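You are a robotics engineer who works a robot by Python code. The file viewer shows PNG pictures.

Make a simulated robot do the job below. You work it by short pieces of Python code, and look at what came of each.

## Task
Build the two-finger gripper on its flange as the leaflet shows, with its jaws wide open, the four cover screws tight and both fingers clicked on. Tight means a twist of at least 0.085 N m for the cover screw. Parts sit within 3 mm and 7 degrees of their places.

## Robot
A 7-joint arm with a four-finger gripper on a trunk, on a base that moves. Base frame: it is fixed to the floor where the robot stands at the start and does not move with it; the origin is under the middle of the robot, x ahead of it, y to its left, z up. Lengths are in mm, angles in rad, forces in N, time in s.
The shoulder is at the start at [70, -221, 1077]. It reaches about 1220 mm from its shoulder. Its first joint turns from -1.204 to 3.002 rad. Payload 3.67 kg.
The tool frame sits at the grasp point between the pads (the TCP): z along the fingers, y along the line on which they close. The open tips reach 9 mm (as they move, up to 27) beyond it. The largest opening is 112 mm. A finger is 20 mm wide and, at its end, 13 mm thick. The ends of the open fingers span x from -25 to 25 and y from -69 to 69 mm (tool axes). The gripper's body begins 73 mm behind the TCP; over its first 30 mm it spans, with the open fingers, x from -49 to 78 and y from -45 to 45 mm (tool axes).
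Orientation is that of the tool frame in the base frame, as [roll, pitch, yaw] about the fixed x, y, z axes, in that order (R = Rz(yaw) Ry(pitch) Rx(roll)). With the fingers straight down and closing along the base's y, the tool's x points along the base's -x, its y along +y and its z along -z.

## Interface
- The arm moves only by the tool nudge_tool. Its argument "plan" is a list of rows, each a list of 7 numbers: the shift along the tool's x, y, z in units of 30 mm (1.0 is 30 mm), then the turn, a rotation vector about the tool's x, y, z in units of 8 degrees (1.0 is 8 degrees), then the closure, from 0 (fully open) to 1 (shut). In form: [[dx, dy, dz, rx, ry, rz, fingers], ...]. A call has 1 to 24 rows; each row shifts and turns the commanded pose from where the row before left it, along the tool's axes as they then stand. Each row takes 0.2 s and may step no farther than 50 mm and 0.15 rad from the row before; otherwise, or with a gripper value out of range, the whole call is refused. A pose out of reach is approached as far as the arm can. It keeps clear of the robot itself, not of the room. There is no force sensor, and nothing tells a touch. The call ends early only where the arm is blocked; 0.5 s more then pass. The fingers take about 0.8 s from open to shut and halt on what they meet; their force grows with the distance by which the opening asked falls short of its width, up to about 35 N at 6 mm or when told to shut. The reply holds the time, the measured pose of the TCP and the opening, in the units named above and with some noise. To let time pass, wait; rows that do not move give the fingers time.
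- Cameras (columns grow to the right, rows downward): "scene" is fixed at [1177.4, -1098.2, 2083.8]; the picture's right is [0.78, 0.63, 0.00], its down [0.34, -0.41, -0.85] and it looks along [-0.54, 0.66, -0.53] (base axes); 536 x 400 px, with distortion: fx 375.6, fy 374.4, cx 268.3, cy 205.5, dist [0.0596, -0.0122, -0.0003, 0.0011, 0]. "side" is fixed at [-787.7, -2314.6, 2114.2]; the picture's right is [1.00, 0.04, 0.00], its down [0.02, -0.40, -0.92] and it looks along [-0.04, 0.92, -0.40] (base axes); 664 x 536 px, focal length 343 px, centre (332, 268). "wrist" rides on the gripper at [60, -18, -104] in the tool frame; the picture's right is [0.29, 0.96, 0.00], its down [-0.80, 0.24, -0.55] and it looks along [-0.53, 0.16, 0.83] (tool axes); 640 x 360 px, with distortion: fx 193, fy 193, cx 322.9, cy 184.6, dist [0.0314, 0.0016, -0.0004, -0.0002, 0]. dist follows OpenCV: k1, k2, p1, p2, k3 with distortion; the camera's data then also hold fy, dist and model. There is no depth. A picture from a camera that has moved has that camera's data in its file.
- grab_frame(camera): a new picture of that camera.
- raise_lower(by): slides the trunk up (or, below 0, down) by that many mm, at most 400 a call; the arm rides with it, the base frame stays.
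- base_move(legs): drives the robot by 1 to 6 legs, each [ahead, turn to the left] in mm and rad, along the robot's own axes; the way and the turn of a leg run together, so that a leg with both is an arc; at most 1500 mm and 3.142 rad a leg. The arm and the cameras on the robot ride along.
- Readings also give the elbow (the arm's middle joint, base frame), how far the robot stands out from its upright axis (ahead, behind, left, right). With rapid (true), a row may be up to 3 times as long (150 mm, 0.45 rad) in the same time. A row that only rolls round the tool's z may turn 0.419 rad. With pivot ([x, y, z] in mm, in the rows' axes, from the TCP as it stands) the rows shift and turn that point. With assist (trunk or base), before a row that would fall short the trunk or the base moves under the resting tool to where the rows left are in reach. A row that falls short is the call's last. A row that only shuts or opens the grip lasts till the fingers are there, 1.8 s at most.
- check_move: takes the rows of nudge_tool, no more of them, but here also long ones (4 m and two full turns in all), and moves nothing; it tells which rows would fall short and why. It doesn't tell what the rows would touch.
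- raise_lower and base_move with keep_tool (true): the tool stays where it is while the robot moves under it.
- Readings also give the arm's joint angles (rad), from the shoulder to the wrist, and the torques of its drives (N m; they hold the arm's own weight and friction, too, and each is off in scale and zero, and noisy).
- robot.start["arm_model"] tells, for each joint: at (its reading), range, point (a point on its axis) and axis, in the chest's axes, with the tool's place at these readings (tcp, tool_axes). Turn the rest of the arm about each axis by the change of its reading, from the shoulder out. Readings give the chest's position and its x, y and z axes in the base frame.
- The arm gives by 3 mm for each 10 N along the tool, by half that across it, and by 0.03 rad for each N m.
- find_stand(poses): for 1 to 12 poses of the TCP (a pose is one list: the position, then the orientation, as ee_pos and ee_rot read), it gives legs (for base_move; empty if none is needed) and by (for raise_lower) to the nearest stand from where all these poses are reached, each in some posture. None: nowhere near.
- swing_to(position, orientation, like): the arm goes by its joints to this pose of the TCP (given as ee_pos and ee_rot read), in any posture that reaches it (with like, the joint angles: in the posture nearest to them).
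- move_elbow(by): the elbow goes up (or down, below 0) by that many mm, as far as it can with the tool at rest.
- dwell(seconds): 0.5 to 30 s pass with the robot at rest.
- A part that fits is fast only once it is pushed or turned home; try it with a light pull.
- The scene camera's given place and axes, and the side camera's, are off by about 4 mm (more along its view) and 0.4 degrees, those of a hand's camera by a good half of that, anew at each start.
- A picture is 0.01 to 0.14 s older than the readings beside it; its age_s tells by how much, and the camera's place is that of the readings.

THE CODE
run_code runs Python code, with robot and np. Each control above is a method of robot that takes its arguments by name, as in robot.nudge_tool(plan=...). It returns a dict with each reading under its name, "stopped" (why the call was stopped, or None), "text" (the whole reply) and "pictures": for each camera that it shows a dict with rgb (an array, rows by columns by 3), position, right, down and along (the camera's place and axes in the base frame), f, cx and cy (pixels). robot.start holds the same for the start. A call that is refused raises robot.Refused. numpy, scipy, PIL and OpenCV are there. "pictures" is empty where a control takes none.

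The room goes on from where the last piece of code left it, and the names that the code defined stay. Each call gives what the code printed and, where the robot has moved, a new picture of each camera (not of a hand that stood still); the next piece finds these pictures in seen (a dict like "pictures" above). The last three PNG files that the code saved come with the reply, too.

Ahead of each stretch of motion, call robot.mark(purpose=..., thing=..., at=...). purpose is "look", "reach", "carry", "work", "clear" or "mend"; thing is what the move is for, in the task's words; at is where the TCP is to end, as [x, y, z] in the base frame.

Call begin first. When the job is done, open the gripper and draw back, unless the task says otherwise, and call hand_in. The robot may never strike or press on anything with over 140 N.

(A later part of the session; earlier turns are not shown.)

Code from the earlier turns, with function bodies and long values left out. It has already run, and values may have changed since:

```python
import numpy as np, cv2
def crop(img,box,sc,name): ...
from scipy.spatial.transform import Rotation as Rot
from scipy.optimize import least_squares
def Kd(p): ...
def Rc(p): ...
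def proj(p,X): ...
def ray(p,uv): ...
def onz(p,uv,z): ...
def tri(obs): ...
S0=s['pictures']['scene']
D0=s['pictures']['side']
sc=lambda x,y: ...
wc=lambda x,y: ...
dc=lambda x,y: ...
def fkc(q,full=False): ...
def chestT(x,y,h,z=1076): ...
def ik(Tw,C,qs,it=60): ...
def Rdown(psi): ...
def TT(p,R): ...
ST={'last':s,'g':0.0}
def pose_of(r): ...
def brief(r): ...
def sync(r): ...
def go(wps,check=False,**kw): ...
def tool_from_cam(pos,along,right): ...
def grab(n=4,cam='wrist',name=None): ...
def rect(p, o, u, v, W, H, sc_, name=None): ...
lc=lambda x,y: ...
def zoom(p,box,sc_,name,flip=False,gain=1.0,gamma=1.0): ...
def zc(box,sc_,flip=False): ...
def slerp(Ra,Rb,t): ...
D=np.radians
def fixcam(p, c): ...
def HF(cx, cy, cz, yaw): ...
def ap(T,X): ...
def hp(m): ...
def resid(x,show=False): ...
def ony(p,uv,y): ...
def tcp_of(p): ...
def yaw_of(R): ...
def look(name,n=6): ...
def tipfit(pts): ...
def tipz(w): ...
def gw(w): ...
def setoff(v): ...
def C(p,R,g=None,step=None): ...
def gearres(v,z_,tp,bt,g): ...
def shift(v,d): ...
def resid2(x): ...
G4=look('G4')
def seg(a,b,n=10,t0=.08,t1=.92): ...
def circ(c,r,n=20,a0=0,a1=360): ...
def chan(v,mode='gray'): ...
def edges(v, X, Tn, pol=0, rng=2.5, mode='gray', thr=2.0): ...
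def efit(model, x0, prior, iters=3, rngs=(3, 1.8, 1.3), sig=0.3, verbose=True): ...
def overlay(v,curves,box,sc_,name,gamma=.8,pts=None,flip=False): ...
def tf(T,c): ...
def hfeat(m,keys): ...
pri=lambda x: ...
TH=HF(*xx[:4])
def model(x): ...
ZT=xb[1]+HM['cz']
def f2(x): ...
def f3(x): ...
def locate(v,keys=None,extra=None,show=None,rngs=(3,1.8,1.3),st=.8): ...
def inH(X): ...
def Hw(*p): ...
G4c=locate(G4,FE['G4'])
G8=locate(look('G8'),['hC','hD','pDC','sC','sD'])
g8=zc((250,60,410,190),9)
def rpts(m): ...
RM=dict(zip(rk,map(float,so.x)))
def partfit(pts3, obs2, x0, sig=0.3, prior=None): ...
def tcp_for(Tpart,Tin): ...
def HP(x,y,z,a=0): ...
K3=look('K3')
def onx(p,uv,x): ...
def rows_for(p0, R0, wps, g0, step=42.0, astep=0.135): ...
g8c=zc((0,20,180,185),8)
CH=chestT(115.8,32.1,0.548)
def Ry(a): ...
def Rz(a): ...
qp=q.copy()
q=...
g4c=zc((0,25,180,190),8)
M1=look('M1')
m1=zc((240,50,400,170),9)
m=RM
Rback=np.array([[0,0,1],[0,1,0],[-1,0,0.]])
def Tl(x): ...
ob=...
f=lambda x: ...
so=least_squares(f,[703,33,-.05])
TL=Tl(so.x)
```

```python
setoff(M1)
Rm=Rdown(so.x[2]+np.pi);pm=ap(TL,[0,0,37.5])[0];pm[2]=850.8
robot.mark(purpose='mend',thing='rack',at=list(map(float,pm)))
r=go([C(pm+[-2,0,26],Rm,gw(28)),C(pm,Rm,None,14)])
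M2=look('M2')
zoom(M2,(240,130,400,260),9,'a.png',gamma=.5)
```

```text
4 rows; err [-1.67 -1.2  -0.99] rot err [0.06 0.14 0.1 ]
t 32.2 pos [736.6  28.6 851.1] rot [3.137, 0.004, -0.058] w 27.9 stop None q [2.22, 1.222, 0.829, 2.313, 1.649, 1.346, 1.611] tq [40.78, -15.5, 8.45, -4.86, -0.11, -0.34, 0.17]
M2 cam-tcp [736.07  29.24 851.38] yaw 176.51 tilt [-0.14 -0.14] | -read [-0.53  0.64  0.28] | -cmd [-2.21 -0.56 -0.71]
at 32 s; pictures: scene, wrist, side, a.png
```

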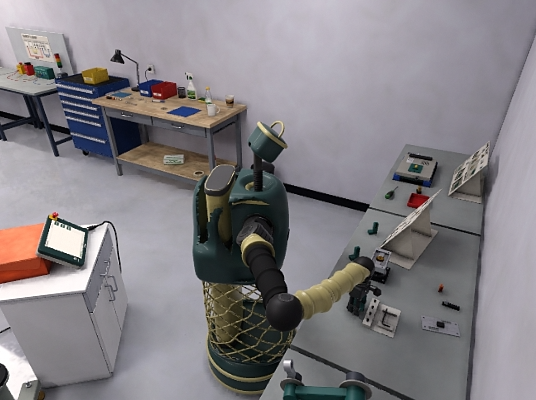

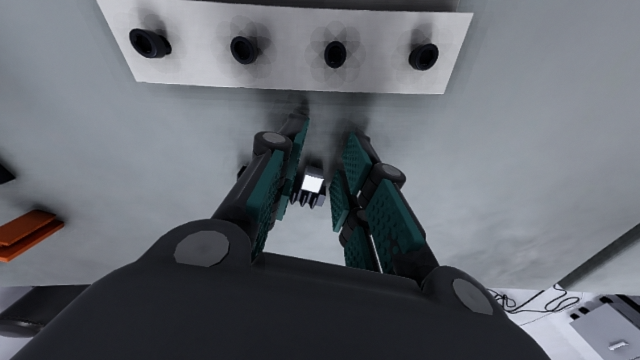

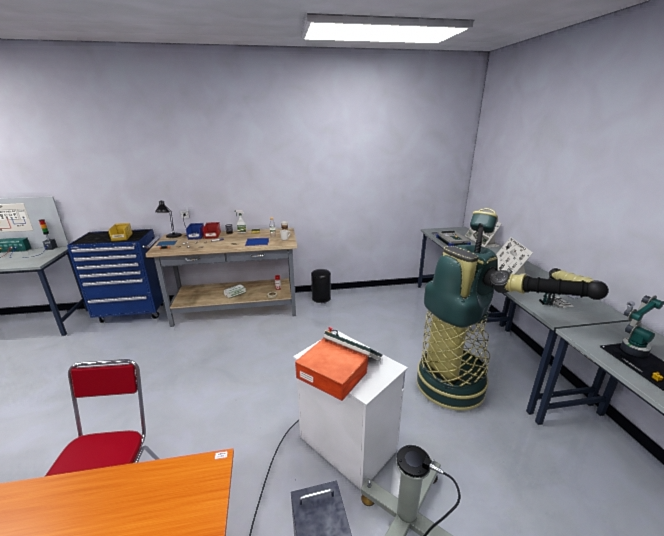

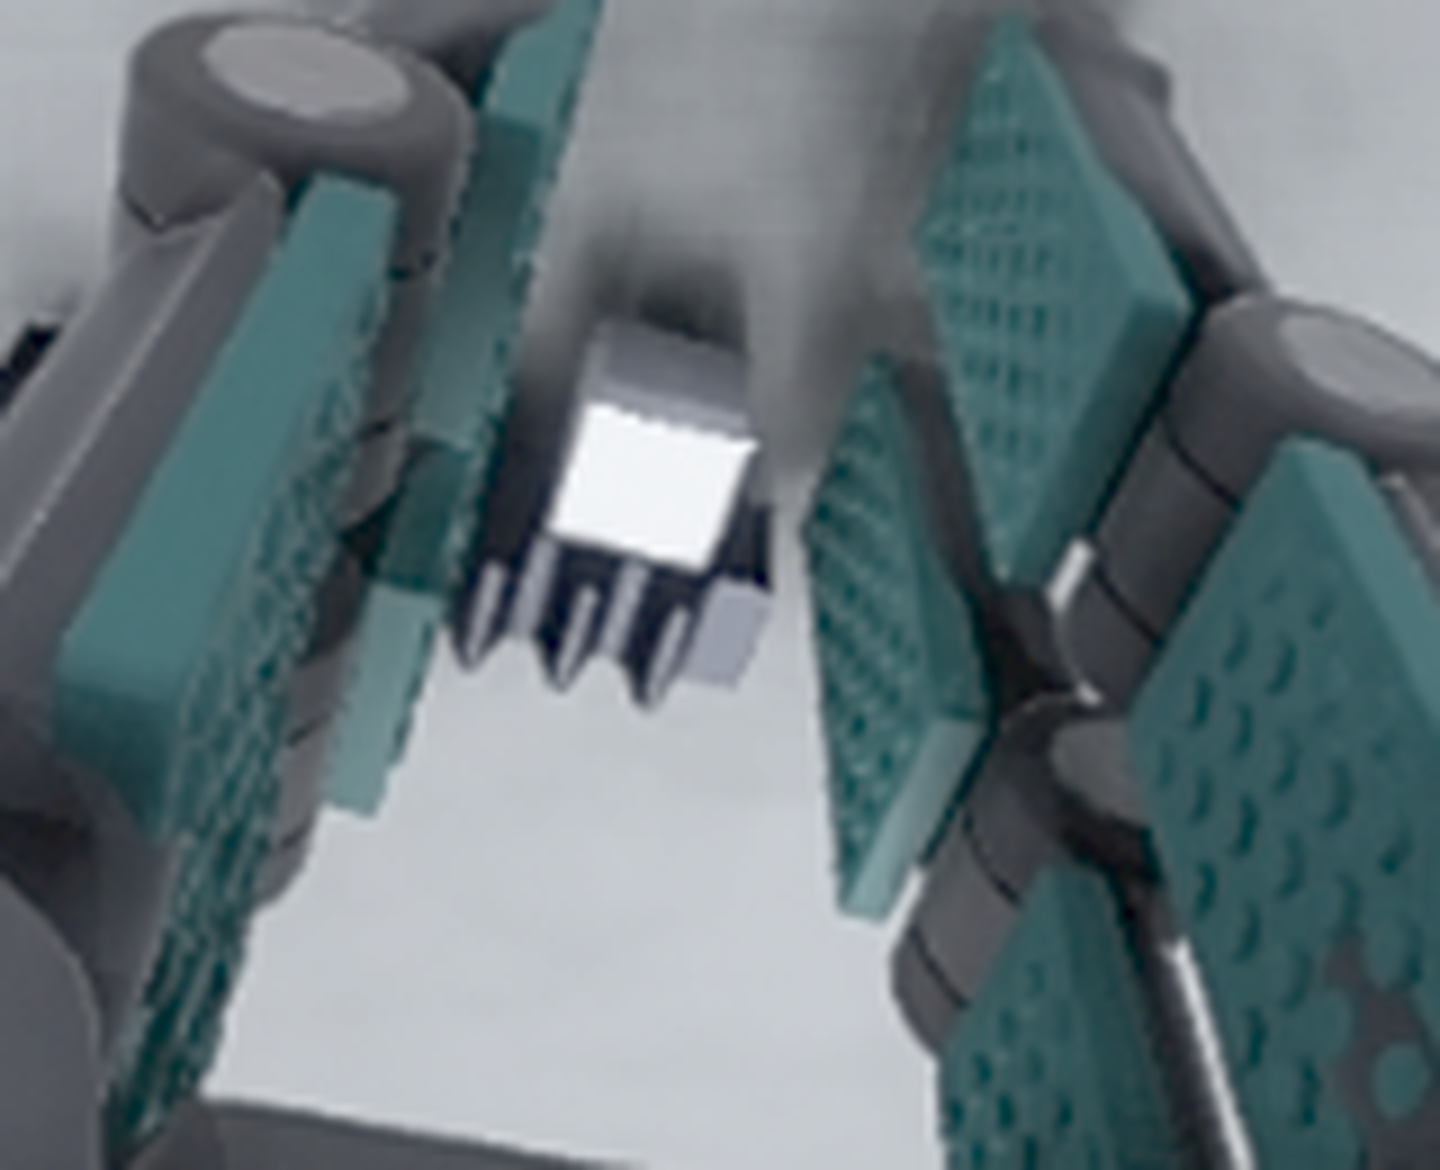

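```python
m2=zc((240,130,400,260),9)
ob2=[((-m['px'],m['py'],m['rh']),(548,535)),((-m['px'],-m['py'],m['rh']),(705,572)),((m['xr'],m['y0'],m['rh']),(772,594)),((m['xr'],m['y0'],0),(735,690)),
((m['xt'],m['t1']-7*m['pitch'],0),(650,712)),((m['xt'],m['t1']-6*m['pitch'],0),(560,692)),((m['xt'],m['t1']-5*m['pitch'],0),(470,672)),((m['xb'],m['y0'],m['rh']),(770,505))]
def f(x):
    T=Tl([x[0],x[1],so.x[2]]);v=shift(M2,np.array([0,0,x[3]]))
    o=[proj(v,ap(T,X))[0]-m2(*uv) for X,uv in ob2+[((-m['px'],m['py'],x[2]),(590,402)),((-m['px'],-m['py'],x[2]),(757,441))]]
    return np.r_[np.concatenate(o)/.3,x[3]/.7]
s2=least_squares(f,[700,33,27,0]);print(s2.x,s2.fun*.3)
TL2=Tl([*s2.x[:2],so.x[2]]);print('rack top in tool',M2['R'].T@(ap(TL2,[0,0,m['rh']])[0]-M2['tcp']))
print(onz(M2,m2(600,318),ZT),onz(M2,m2(745,348),ZT))
```

```text
[699.51  32.42  24.85  -0.48] [-0.3   0.35  0.02  0.45  0.23 -0.18  0.36 -0.5   0.21 -0.27  0.24 -0.26  0.09 -0.29  0.22  1.04 -0.53 -0.33 -0.44  0.03 -0.2 ]
rack top in tool [-25.85  -1.02  25.19]
[[725.51  37.62 820.34]] [[725.47  25.   820.34]]
at 32 s; pictures: none, as the robot has not moved
```

```python
RM['ph']=26.2
p=ST['p']+ST['R']@[.7,-1.0,.3]
r=go([(p,None,gw(18)),(p,None,1.0),(p,None,1.0)])
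M3=look('M3')
r=go([(p+[0,0,6],None,None)])
M4=look('M4')
zoom(M3,(270,150,370,230),9,'a.png',gamma=.5)
zoom(M4,(270,150,370,230),9,'b.png',gamma=.5)
```

```text
3 rows; err [-2.83 -0.86 -1.09] rot err [0.06 0.02 0.1 ]
t 33.0 pos [736.2  29.9 850.7] rot [3.137, 0.002, -0.058] w 14.1 stop None q [2.218, 1.218, 0.829, 2.309, 1.649, 1.342, 1.609] tq [40.43, -15.61, 8.07, -3.81, -0.23, -0.41, 0.23]
M3 cam-tcp [737.84  31.22 850.67] yaw 176.6 tilt [-0.22 -0.15] | -read [ 1.64  1.32 -0.03] | -cmd [-1.19  0.46 -1.11]
1 rows; err [-0.83 -0.16 -0.49] rot err [0.06 0.02 0.1 ]
t 33.7 pos [738.2  30.6 857.3] rot [3.137, 0.002, -0.058] w 14.1 stop None q [2.227, 1.218, 0.833, 2.309, 1.658, 1.351, 1.609] tq [40.94, -14.41, 8.87, -5.48, -0.1, -0.32, 0.08]
M4 cam-tcp [739.02  30.85 857.26] yaw 176.61 tilt [-0.01 -0.18] | -read [ 0.82  0.25 -0.04] | -cmd [-0.02  0.1  -0.53]
at 34 s; pictures: scene, wrist, side, a.png, b.png
```

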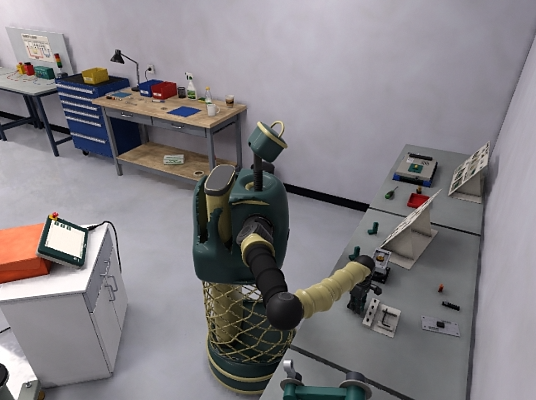

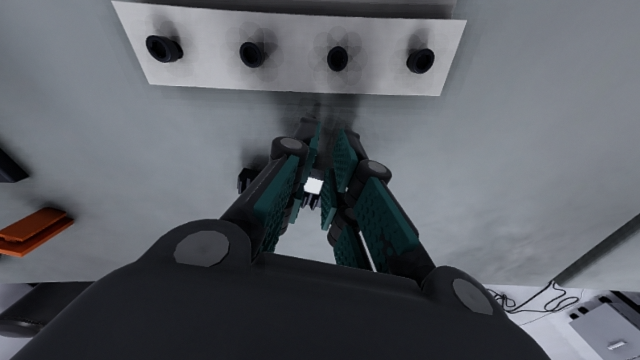

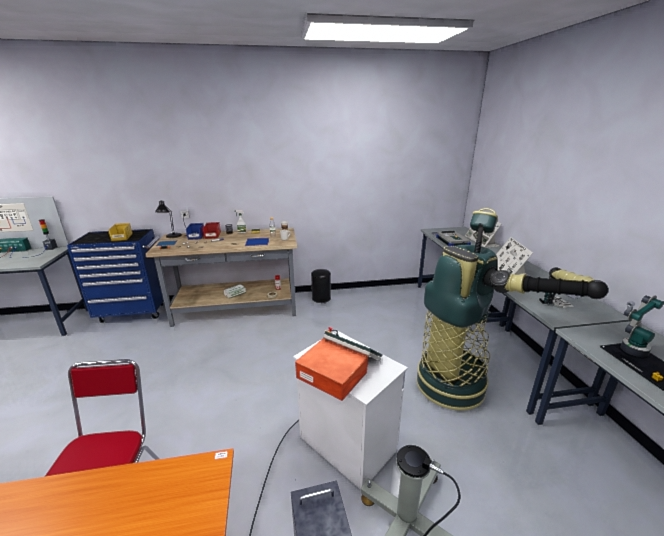

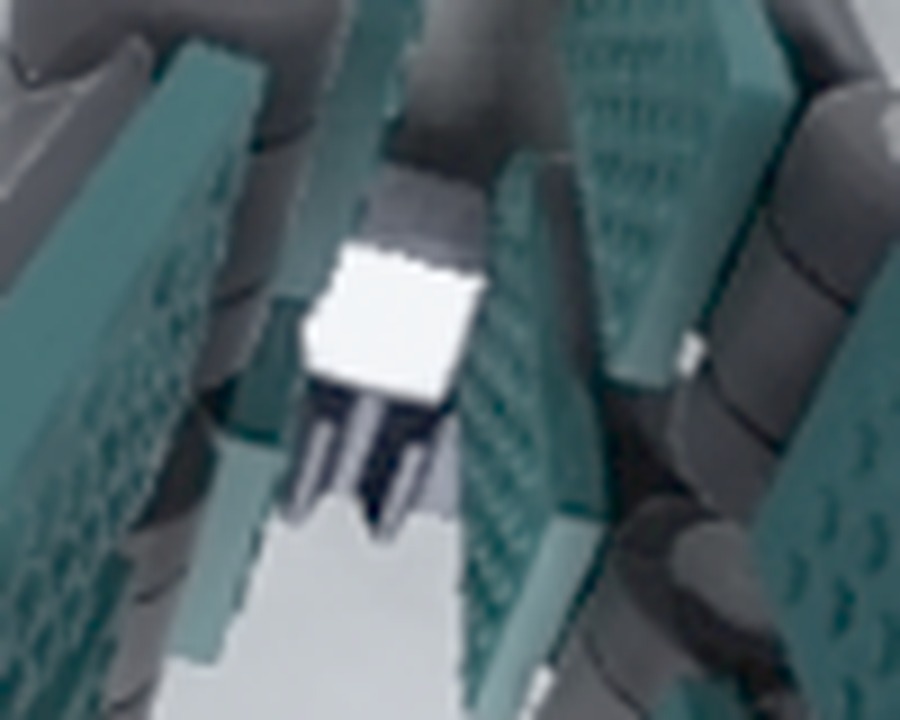

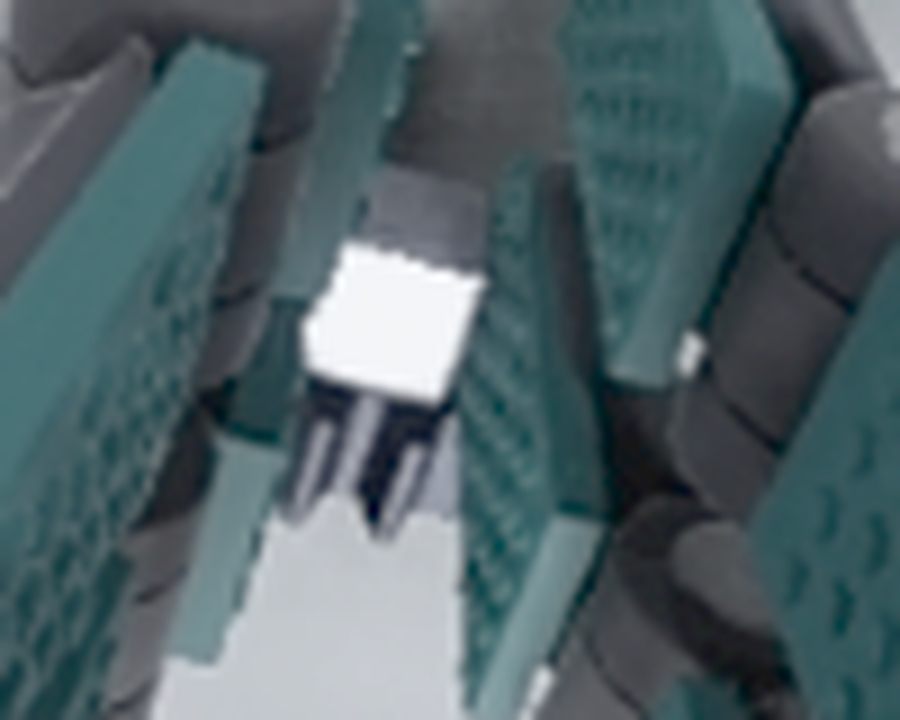

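```python
PV=np.array([-37.8,0,30.6])
ST['dp']=np.array([1.2,.2,.8]);ST['dR']=np.eye(3)
R0_=ST['R'].copy();pv0=ST['p']-ST['dp']+R0_@PV;pv1=np.array([672,152,ZT+7])
def path(n=22,yawd=105,th=68):
    w=[]
    for t in np.linspace(0,1,n+1)[1:]:
        a=min(1,t/.72);b=max(0,(t-.42)/.58)
        R=Rz(D(yawd*a))@R0_@Ry(D(-th*b))
        w.append(C(pv0+(pv1-pv0)*a-R@PV,R))
    return w
w=path();print(w[-1][1],w[-1][0],w[-1][0]-221*w[-1][1][:,2])
go(w,check=True,astep=.149)
q=np.array(ST['last']['joint angles'])
for p_,R_,_ in w[1::2]:
    q,e,el=ik(TT(p_,R_),CH,q);print(q,round(e,3),el)
```

```text
[[-0.07  0.98  0.19]
 [ 0.37  0.2  -0.91]
 [-0.93  0.01 -0.37]] [664.8  193.86 804.49] [623.19 394.63 886.97]
22 every row is in reach
[2.2  1.15 0.85 2.3  1.67 1.32 1.42] 0.0 [ 707.14 -410.25 1196.43]
[2.18 1.09 0.87 2.29 1.68 1.3  1.23] 0.0 [ 720.55 -384.63 1207.7 ]
[2.16 1.04 0.9  2.28 1.69 1.28 1.04] 0.0 [ 732.27 -359.41 1216.76]
[2.14 0.99 0.92 2.28 1.7  1.26 0.85] 0.0 [ 742.35 -335.02 1223.87]
[2.11 0.9  0.94 2.24 1.76 1.29 0.65] 0.0 [ 756.43 -293.59 1234.13]
[2.07 0.75 0.95 2.16 1.85 1.39 0.45] 0.0 [ 773.24 -216.46 1248.66]
[2.04 0.6  0.94 2.11 1.88 1.51 0.3 ] 0.0 [ 779.24 -135.82 1257.49]
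[2.01 0.45 0.92 2.08 1.87 1.62 0.2 ] 0.0 [ 773.89  -58.58 1261.81]
[1.99 0.35 0.87 2.02 1.92 1.73 0.2 ] 0.0 [ 767.07   -7.8  1255.41]
[1.95 0.26 0.82 1.96 1.96 1.83 0.21] 0.0 [ 758.59   37.62 1242.97]
[1.92 0.18 0.76 1.9  2.   1.94 0.21] 0.0 [ 749.32   77.12 1225.7 ]
at 34 s; pictures: scene, wrist, side
```

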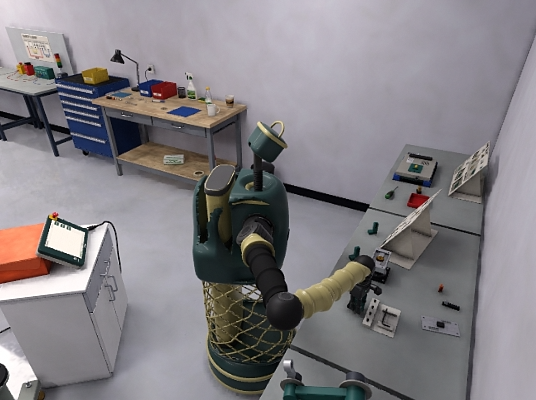

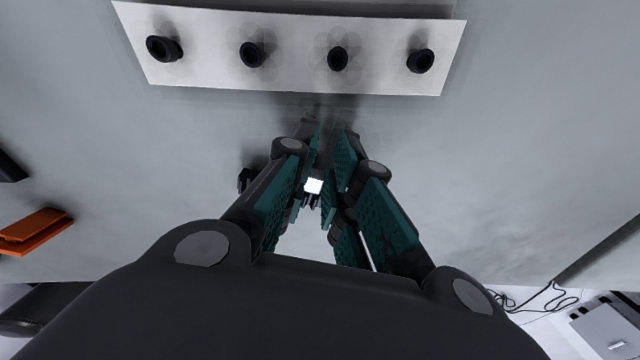

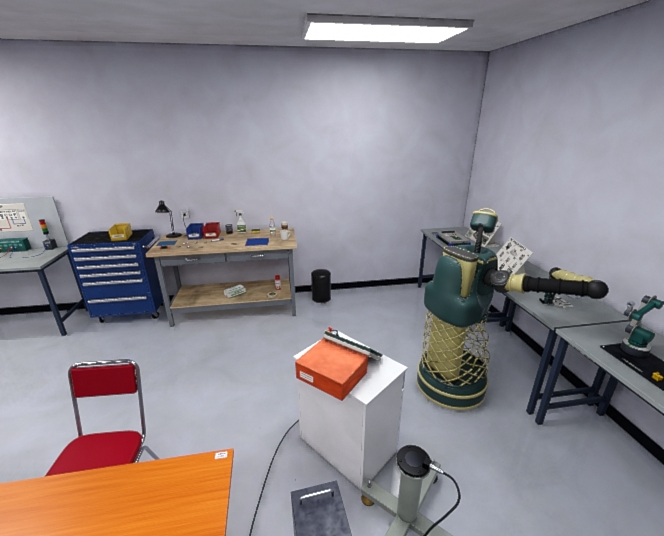

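```python
GP=np.array([[x,y,28.6] for x in(-25,25) for y in(-25,25)]+[[x,y,z] for x in(-49,78) for y in(-45,45) for z in(-73,-103)]+[[55*np.cos(a),55*np.sin(a),z] for a in np.arange(8)*np.pi/4 for z in(-130,-221)]+[[90,-18,-110]])
def path(n=22,yawd=105,th=68):
    w=[]
    for t in np.linspace(0,1,n+1)[1:]:
        a=min(1,t/.72);b=max(0,(t-.42)/.58)
        R=Rz(D(yawd*a))@R0_@Ry(D(th*b))
        w.append(C(pv0+(pv1-pv0)*a-R@PV,R))
    return w
w=path();print(w[-1][1],w[-1][0],w[-1][0]-221*w[-1][1][:,2])
go(w,check=True,astep=.149)
q=np.array(ST['last']['joint angles'])
for p_,R_,_ in w[1::2]:
    q,e,el=ik(TT(p_,R_),CH,q);X=p_+GP@R_.T;print(q,round(e,3),el,'low',(X[:4,2].min()-ZT).round(1),(X[4:,2].min()-ZT).round(1),'maxx',X[X[:,2]<ZT+45][:,0].max().round())
```

```text
[[-0.08  0.98 -0.18]
 [ 0.37  0.2   0.91]
 [ 0.93  0.01 -0.38]] [675.79 138.29 874.67] [716.44 -62.41 957.77]
22 every row is in reach
[2.2  1.15 0.85 2.3  1.67 1.32 1.42] 0.0 [ 707.14 -410.25 1196.43] low 8.8 110.2 maxx 764.0
[2.18 1.09 0.87 2.29 1.68 1.3  1.23] 0.0 [ 720.55 -384.63 1207.7 ] low 8.9 110.3 maxx 762.0
[2.16 1.04 0.9  2.28 1.69 1.28 1.04] 0.0 [ 732.27 -359.41 1216.76] low 9.0 110.4 maxx 756.0
[2.14 0.99 0.92 2.28 1.7  1.26 0.85] 0.0 [ 742.35 -335.02 1223.87] low 9.1 110.5 maxx 747.0
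[2.13 0.98 0.94 2.31 1.65 1.21 0.68] 0.0 [ 744.79 -329.99 1223.6 ] low 10.2 109.8 maxx 734.0
[2.11 1.06 0.97 2.38 1.54 1.08 0.5 ] 0.0 [ 733.68 -364.06 1203.77] low 12.6 104.7 maxx 719.0
[2.08 1.16 0.99 2.41 1.52 0.92 0.22] 0.0 [ 717.45 -403.37 1174.72] low 14.8 96.3 maxx 702.0
[ 2.03  1.24  1.    2.39  1.67  0.76 -0.16] 0.0 [ 700.27 -435.49 1146.06] low 16.8 84.9 maxx 696.0
[ 1.98  1.35  1.01  2.4   1.75  0.6  -0.34] 0.0 [ 671.59 -474.42 1115.16] low 18.3 70.6 maxx 696.0
[ 1.9   1.43  1.02  2.39  1.95  0.45 -0.63] 0.0 [ 644.74 -503.   1090.73] low 19.5 54.2 maxx 697.0
[ 1.77  1.49  1.07  2.37  2.4   0.35 -1.15] 0.0 [ 624.47 -521.07 1073.14] low 20.3 36.1 maxx 737.0
at 34 s; pictures: scene, wrist, side
```

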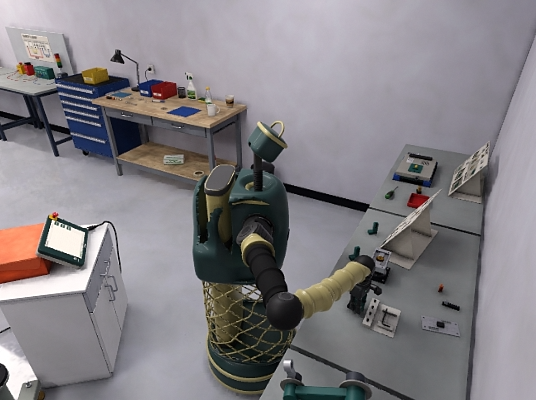

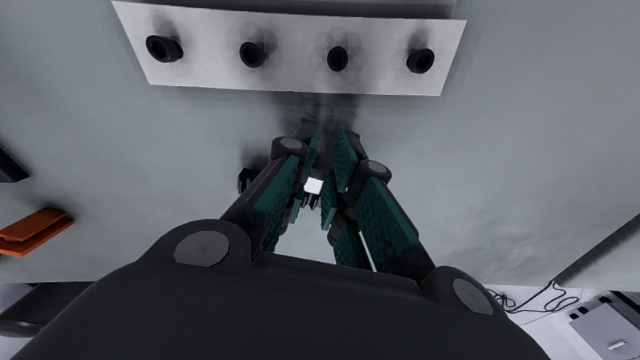

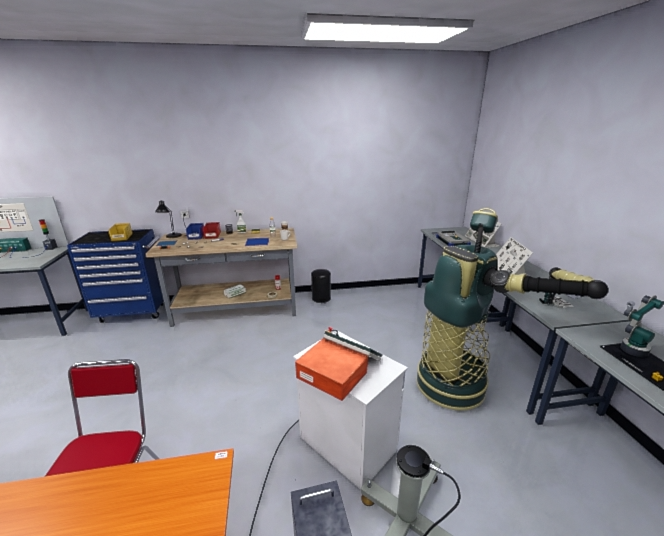

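```python
print(tri([(S0,(288,365)),(D0,dc(1052,570))]))
print(tri([(S0,(355,377)),(D0,dc(1135,545))]),tri([(S0,(292,385)),(D0,dc(1045,610))]))
zoom(S0,(250,340,400,400),8,'a.png')
```

```text
(array([ 808.59, -559.86, 1162.98]), [array([ 0.1, -1.6]), array([0.5, 0.6])])
(array([ 966.03, -472.66, 1154.27]), [array([ 0. , -0.3]), array([0.1, 0.1])]) (array([ 825.68, -560.86, 1104.97]), [array([ 0.3, -4.6]), array([1.6, 1.7])])
at 34 s; pictures: a.png
```

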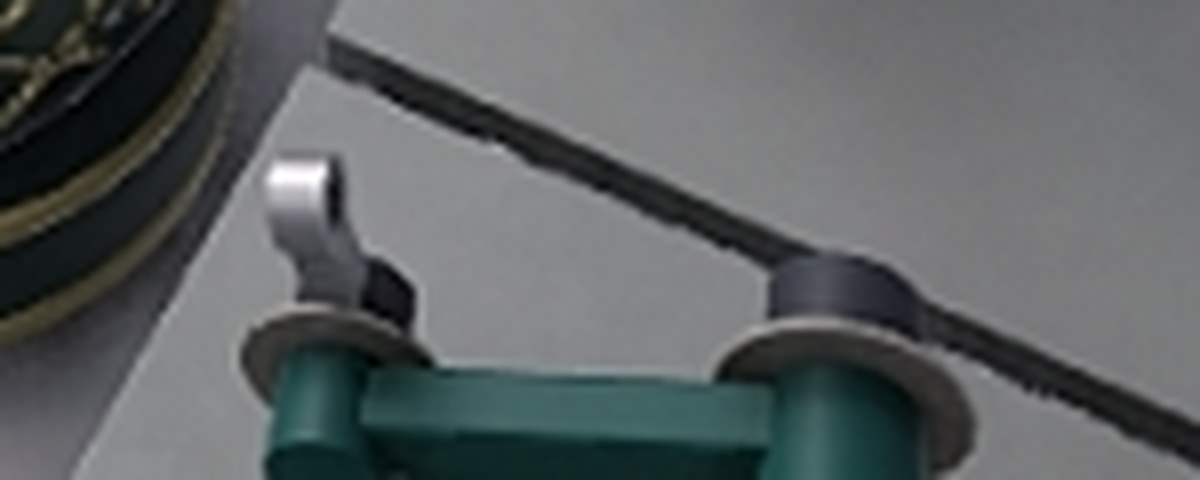

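```python
robot.mark(purpose='mend',thing='rack',at=list(map(float,w[-1][0])))
r=go(w,astep=.149)
M5=look('M5');print('pivot',M5['tcp']+M5['R']@PV,r['elbow'])
zoom(M5,(220,130,380,250),9,'a.png',gamma=.5)
```

```text
22 rows; err [-1.89  0.01 -0.77] rot err [-0.03  0.06 -0.27]
t 38.6 pos [673.9 138.3 873.9] rot [3.13, -1.185, 1.779] w 14.1 stop None q [1.773, 1.492, 1.052, 2.375, 2.389, 0.337, -1.14] tq [30.63, -7.14, 9.39, 2.85, 0.51, -0.74, 0.21]
M5 cam-tcp [672.97 137.85 873.25] yaw -78.12 tilt [-10.37  52.07] | -read [-0.93 -0.45 -0.65] | -cmd [-2.82 -0.44 -1.43]
pivot [670.36 151.74 826.71] [622.0, -520.3, 1075.3]
at 39 s; pictures: scene, wrist, side, a.png
```

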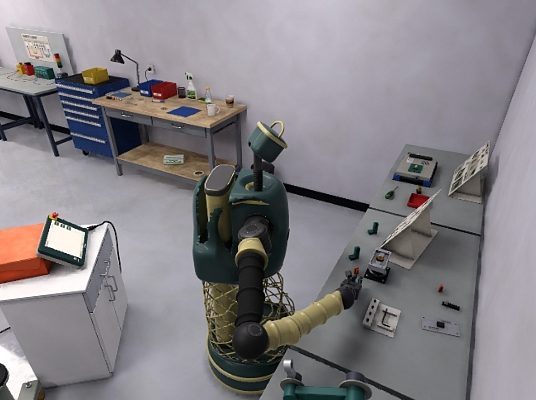

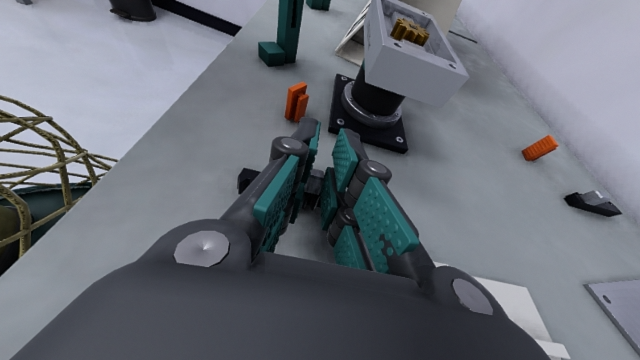

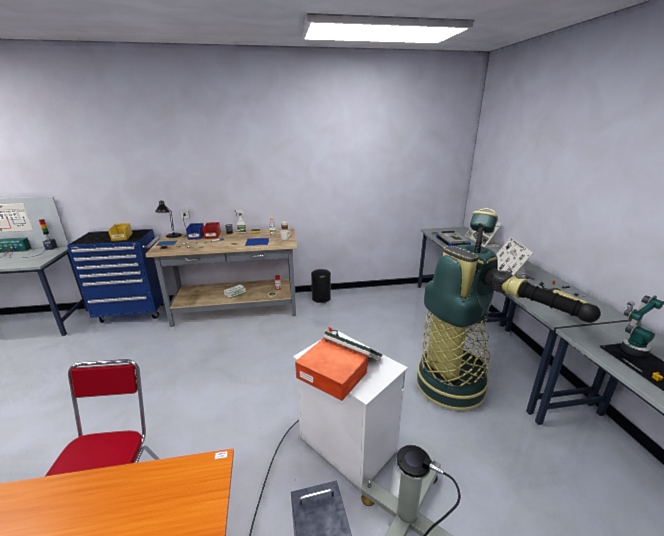

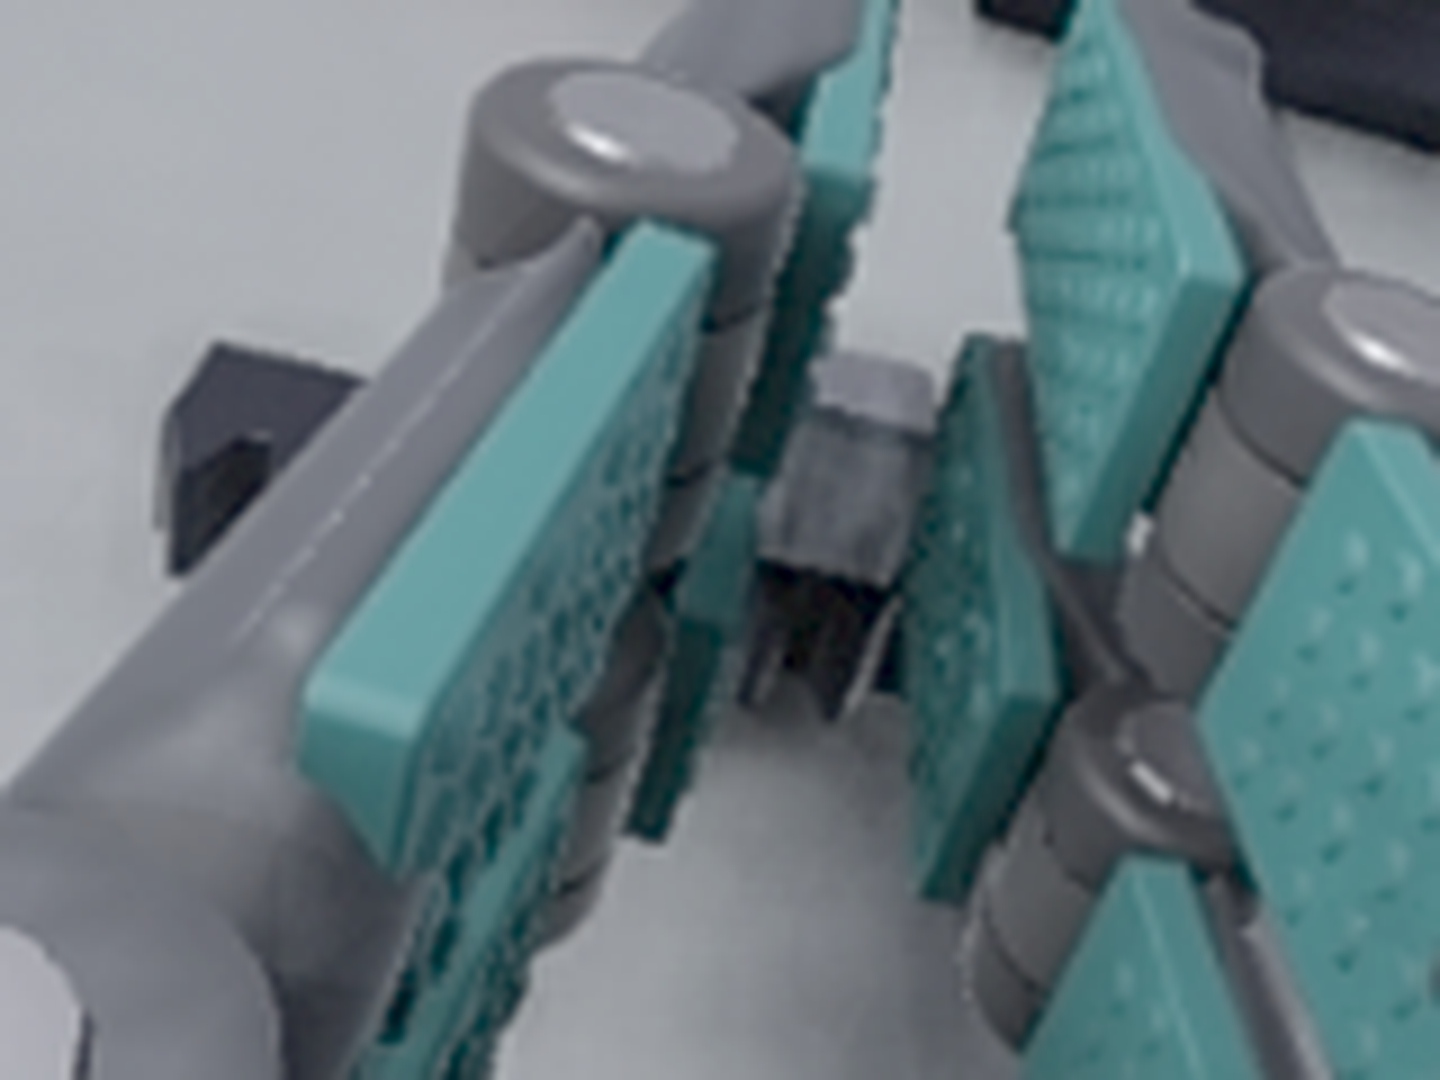

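```python
setoff(M5)
p=ST['p']+[0,0,-6.0];Rt=ST['R'].copy();Rn=Rdown(D(-78.5))
robot.mark(purpose='mend',thing='rack',at=[674,131,897])
r=go([(p,None,None),(p,None,None),(p,None,gw(32)),(p,None,None),(p+[0,0,28],None,None),C((674.5,131,900),Rn)])
K4=look('K4')
zoom(K4,(240,70,400,170),9,'a.png',gamma=.55)
zoom(M5,(350,0,480,110),10,'b.png',gamma=.7)
```

```text
14 rows; err [-1.62  0.86  0.07] rot err [ 0.25 -0.17  0.2 ]
t 42.7 pos [675.7 132.3 901.5] rot [3.136, -0.004, 1.779] w 32.3 stop None q [2.15, 0.986, 1.026, 2.335, 1.763, 1.326, 0.012] tq [46.01, -11.53, 7.71, -8.32, -0.22, -0.36, 0.28]
K4 cam-tcp [674.29 133.47 899.66] yaw -78.15 tilt [0.14 0.33] | -read [-1.41  1.17 -1.84] | -cmd [-3.03  2.03 -1.77]
at 43 s; pictures: scene, wrist, side, a.png, b.png
```

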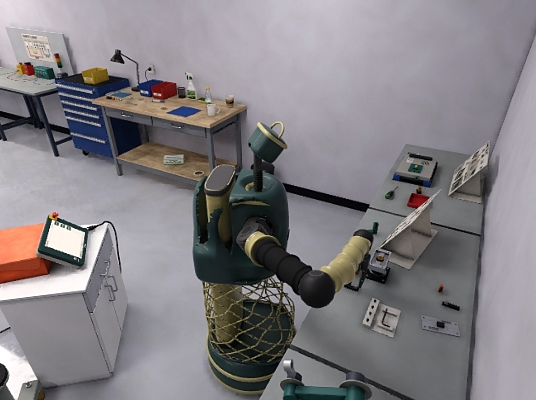

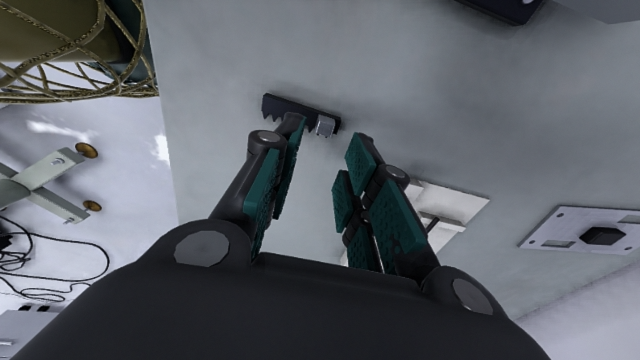

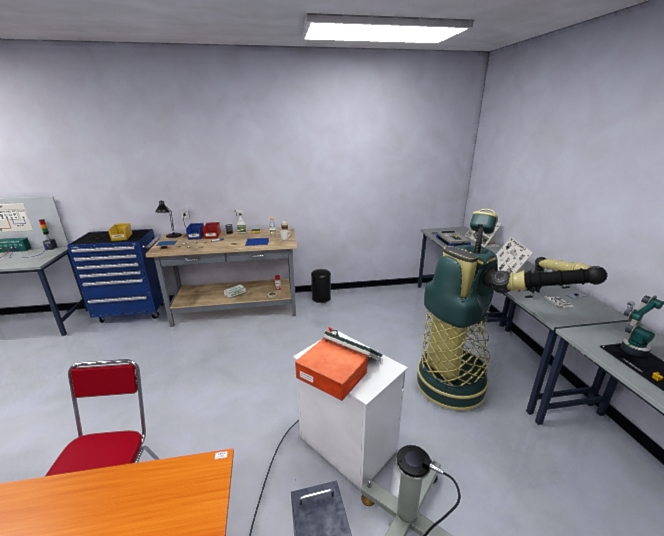

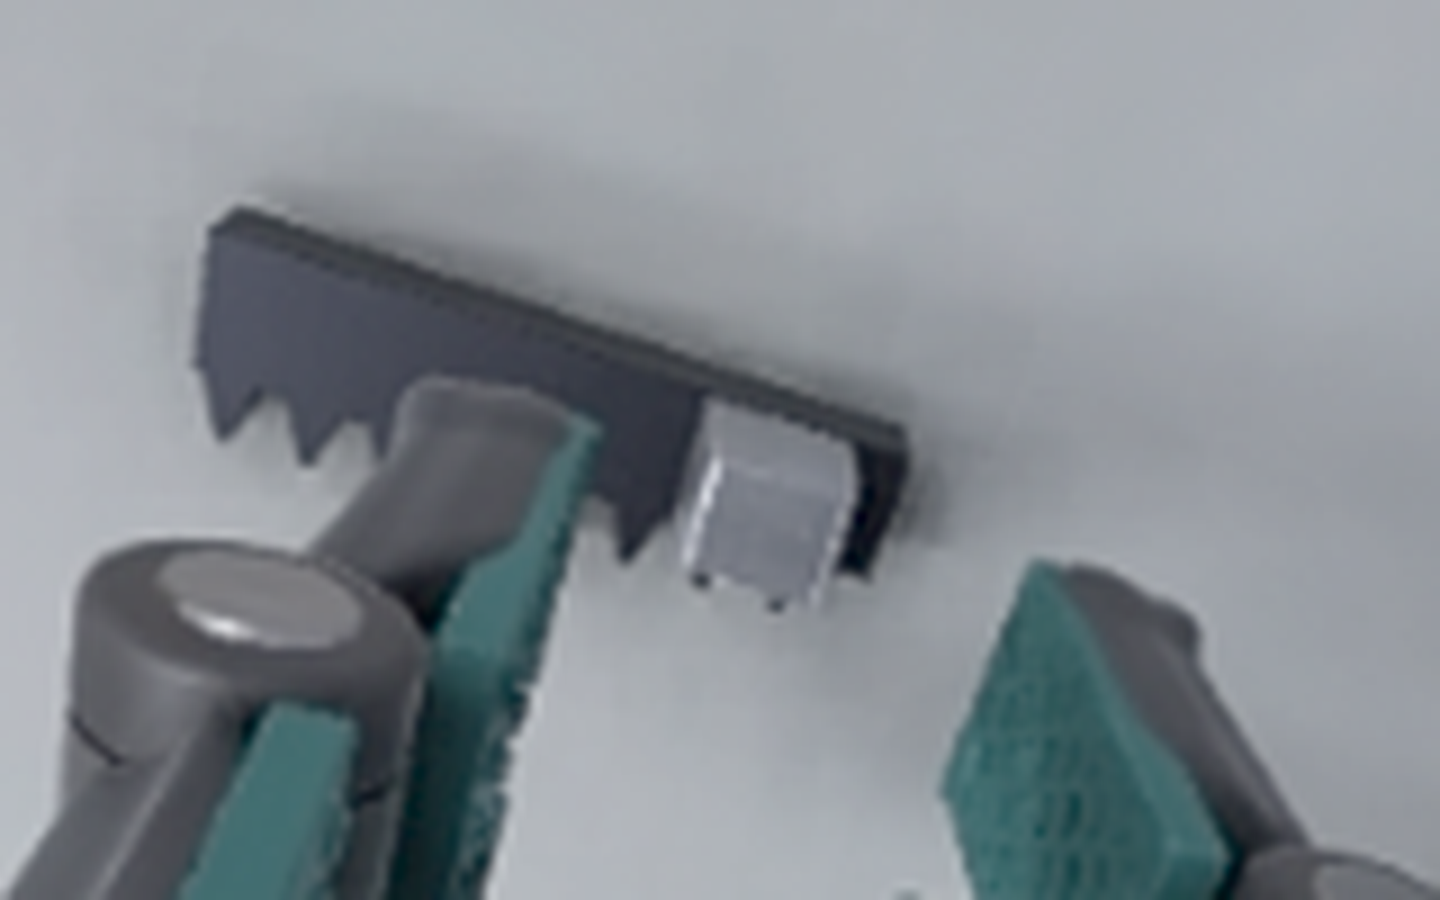

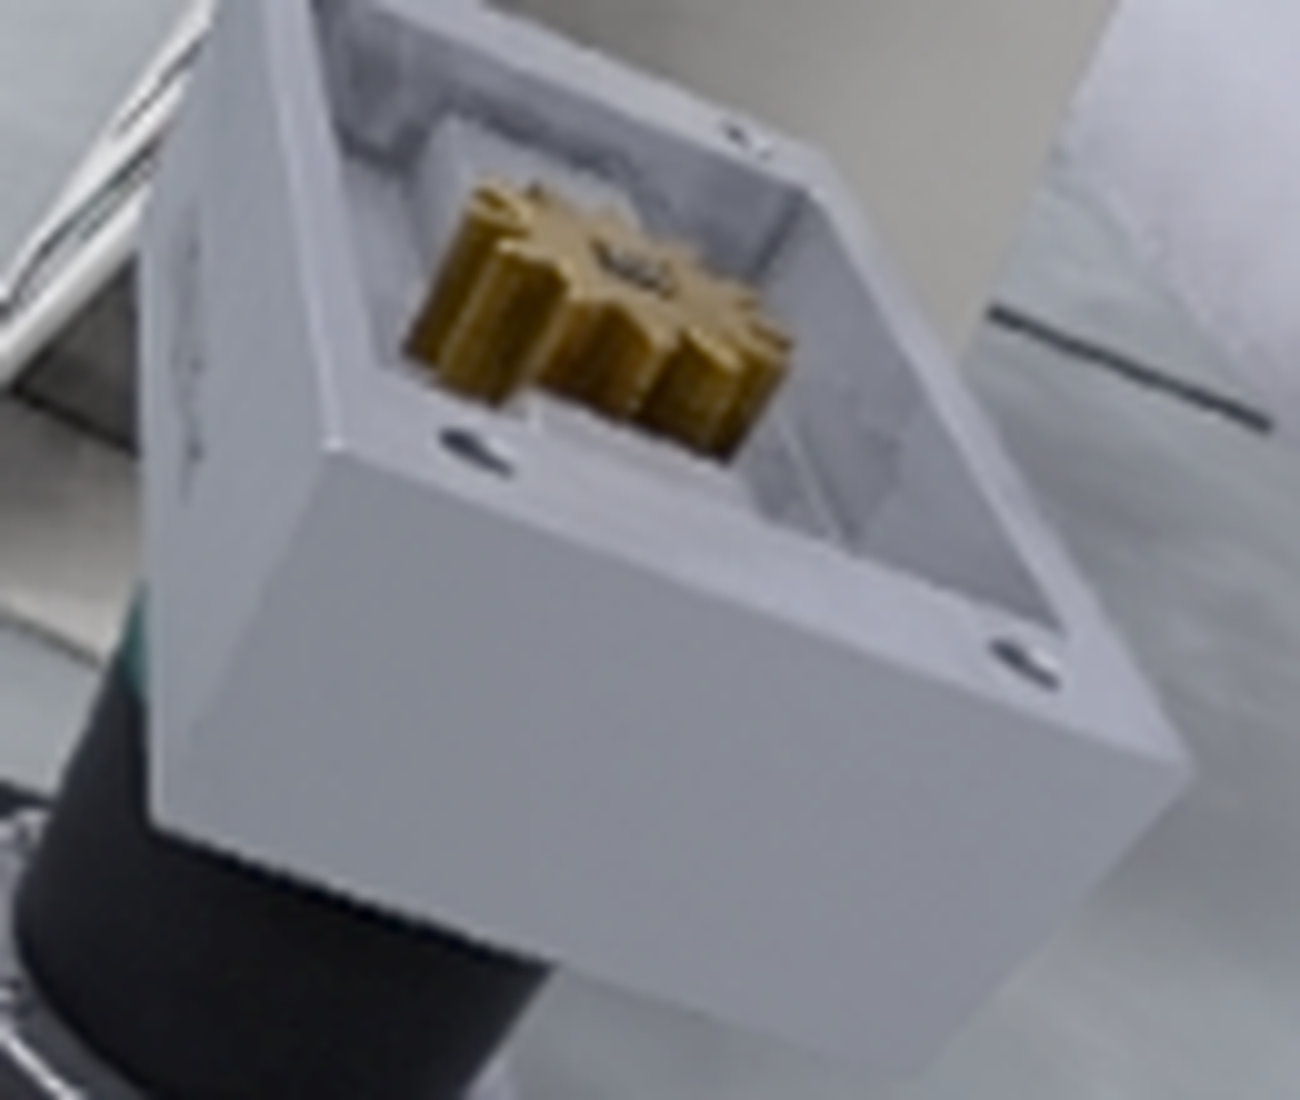

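```python
m5=zc((350,0,480,110),10)
M5c=locate(M5,['hB','hC'],rngs=(3,2,1.5))
print('gear top', ap(np.linalg.inv(TH),[tri([(M5c,m5(635,268)),(G8,g8(651,738))])[0]]))
print(proj(M5c,ap(TH,[(0,0,0),(0,0,-1),(-36.3,-69.2,0),(36.3,-69.2,0)])),m5(635,268),m5(330,443),m5(1195,768))
k4=zc((240,70,400,170),9)
pp=rpts(RM);pp.update(b0_b=(m['xb'],m['y0'],0),ppm=(m['px'],-m['py'],m['rh']))
ob=[(k,k4(*v)) for k,v in dict(be_b=(237,203),be_t=(208,232),re_t=(194,366),tt0=(221,444),tt1=(305,469),tt5=(625,566),b0_b=(906,426),r0_t=(868,580),ppp=(708,400),ppm=(857,447)).items()]
def tablefit(v,pp,ob,x0):
    f=lambda x:np.concatenate([proj(v,ap(HF(x[0],x[1],ZT,x[2]),pp[k]))[0]-uv for k,uv in ob])
    so=least_squares(f,x0);print(so.x[:2],np.degrees(so.x[2]),so.fun.reshape(-1,2).T);return so.x
xr1=tablefit(K4,pp,ob,[671,146,D(101)])
```

```text
per feature mean px [(0.14, 20), (0.19, 20)]
corr [0.11 0.06 0.33] [ 0.05 -0.04  0.  ] tcp [673.15 137.99 873.65] yaw -77.99 tilt [-10.36  52.08] tcp-cmd [-2.64 -0.3  -1.03]
gear top [[-0.25  0.17 -0.04]]
[[413.27  26.42]
 [412.55  27.73]
 [382.93  43.74]
 [468.83  76.53]] (413.0, 26.3) (382.5, 43.8) (469.0, 76.3)
[671.45 146.29] 101.07957743096276 [[ 0.1   0.12 -0.18  0.34  0.28  0.16 -0.45  0.15  0.21 -0.76]
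 [ 0.99 -0.03 -0.04 -0.51 -0.41 -0.28  0.73 -0.18 -0.18 -0.33]]
at 43 s; pictures: none, as the robot has not moved
```

```python
setoff(K4)
R1=Rdown(xr1[2]-np.pi);pk=np.array([xr1[0],xr1[1],861.8])-R1@[15,0,0]
robot.mark(purpose='reach',thing='rack',at=list(map(float,pk)))
r=go([C(pk+[0,0,14],R1,gw(22)),C(pk,R1),C(pk,R1,1.0),C(pk,R1,1.0)])
K5=look('K5')
robot.mark(purpose='carry',thing='rack',at=list(map(float,Hw(-9,37.6,30))))
r=go([C(pk+[0,0,10],R1)])
K6=look('K6')
zoom(K5,(240,80,380,180),9,'a.png',gamma=.5)
zoom(K6,(240,80,380,180),9,'b.png',gamma=.5)
```

```text
4 rows; err [-2.26  1.56 -1.47] rot err [ 0.22  0.04 -0.11]
t 44.7 pos [675.1 131.1 862.1] rot [-3.14, 0.001, 1.76] w 14.0 stop None q [2.105, 0.979, 0.984, 2.34, 1.696, 1.279, 0.045] tq [47.42, -10.38, 7.51, -6.78, -0.1, -0.12, 0.09]
K5 cam-tcp [674.29 130.72 861.71] yaw -79.13 tilt [-0.44 -0.03] | -read [-0.81 -0.38 -0.39] | -cmd [-3.07  1.18 -1.86]
1 rows; err [-2.96 -0.54 -1.17] rot err [ 0.14  0.14 -0.11]
t 45.4 pos [674.4 129.  872.4] rot [-3.138, 0.002, 1.76] w 14.0 stop None q [2.121, 0.981, 0.991, 2.337, 1.717, 1.293, 0.037] tq [47.87, -11.72, 8.04, -6.94, 0.08, -0.32, 0.25]
K6 cam-tcp [675.47 130.28 871.93] yaw -79.24 tilt [-0.28 -0.07] | -read [ 1.07  1.28 -0.47] | -cmd [-1.89  0.74 -1.64]
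at 45 s; pictures: scene, wrist, side, a.png, b.png
```

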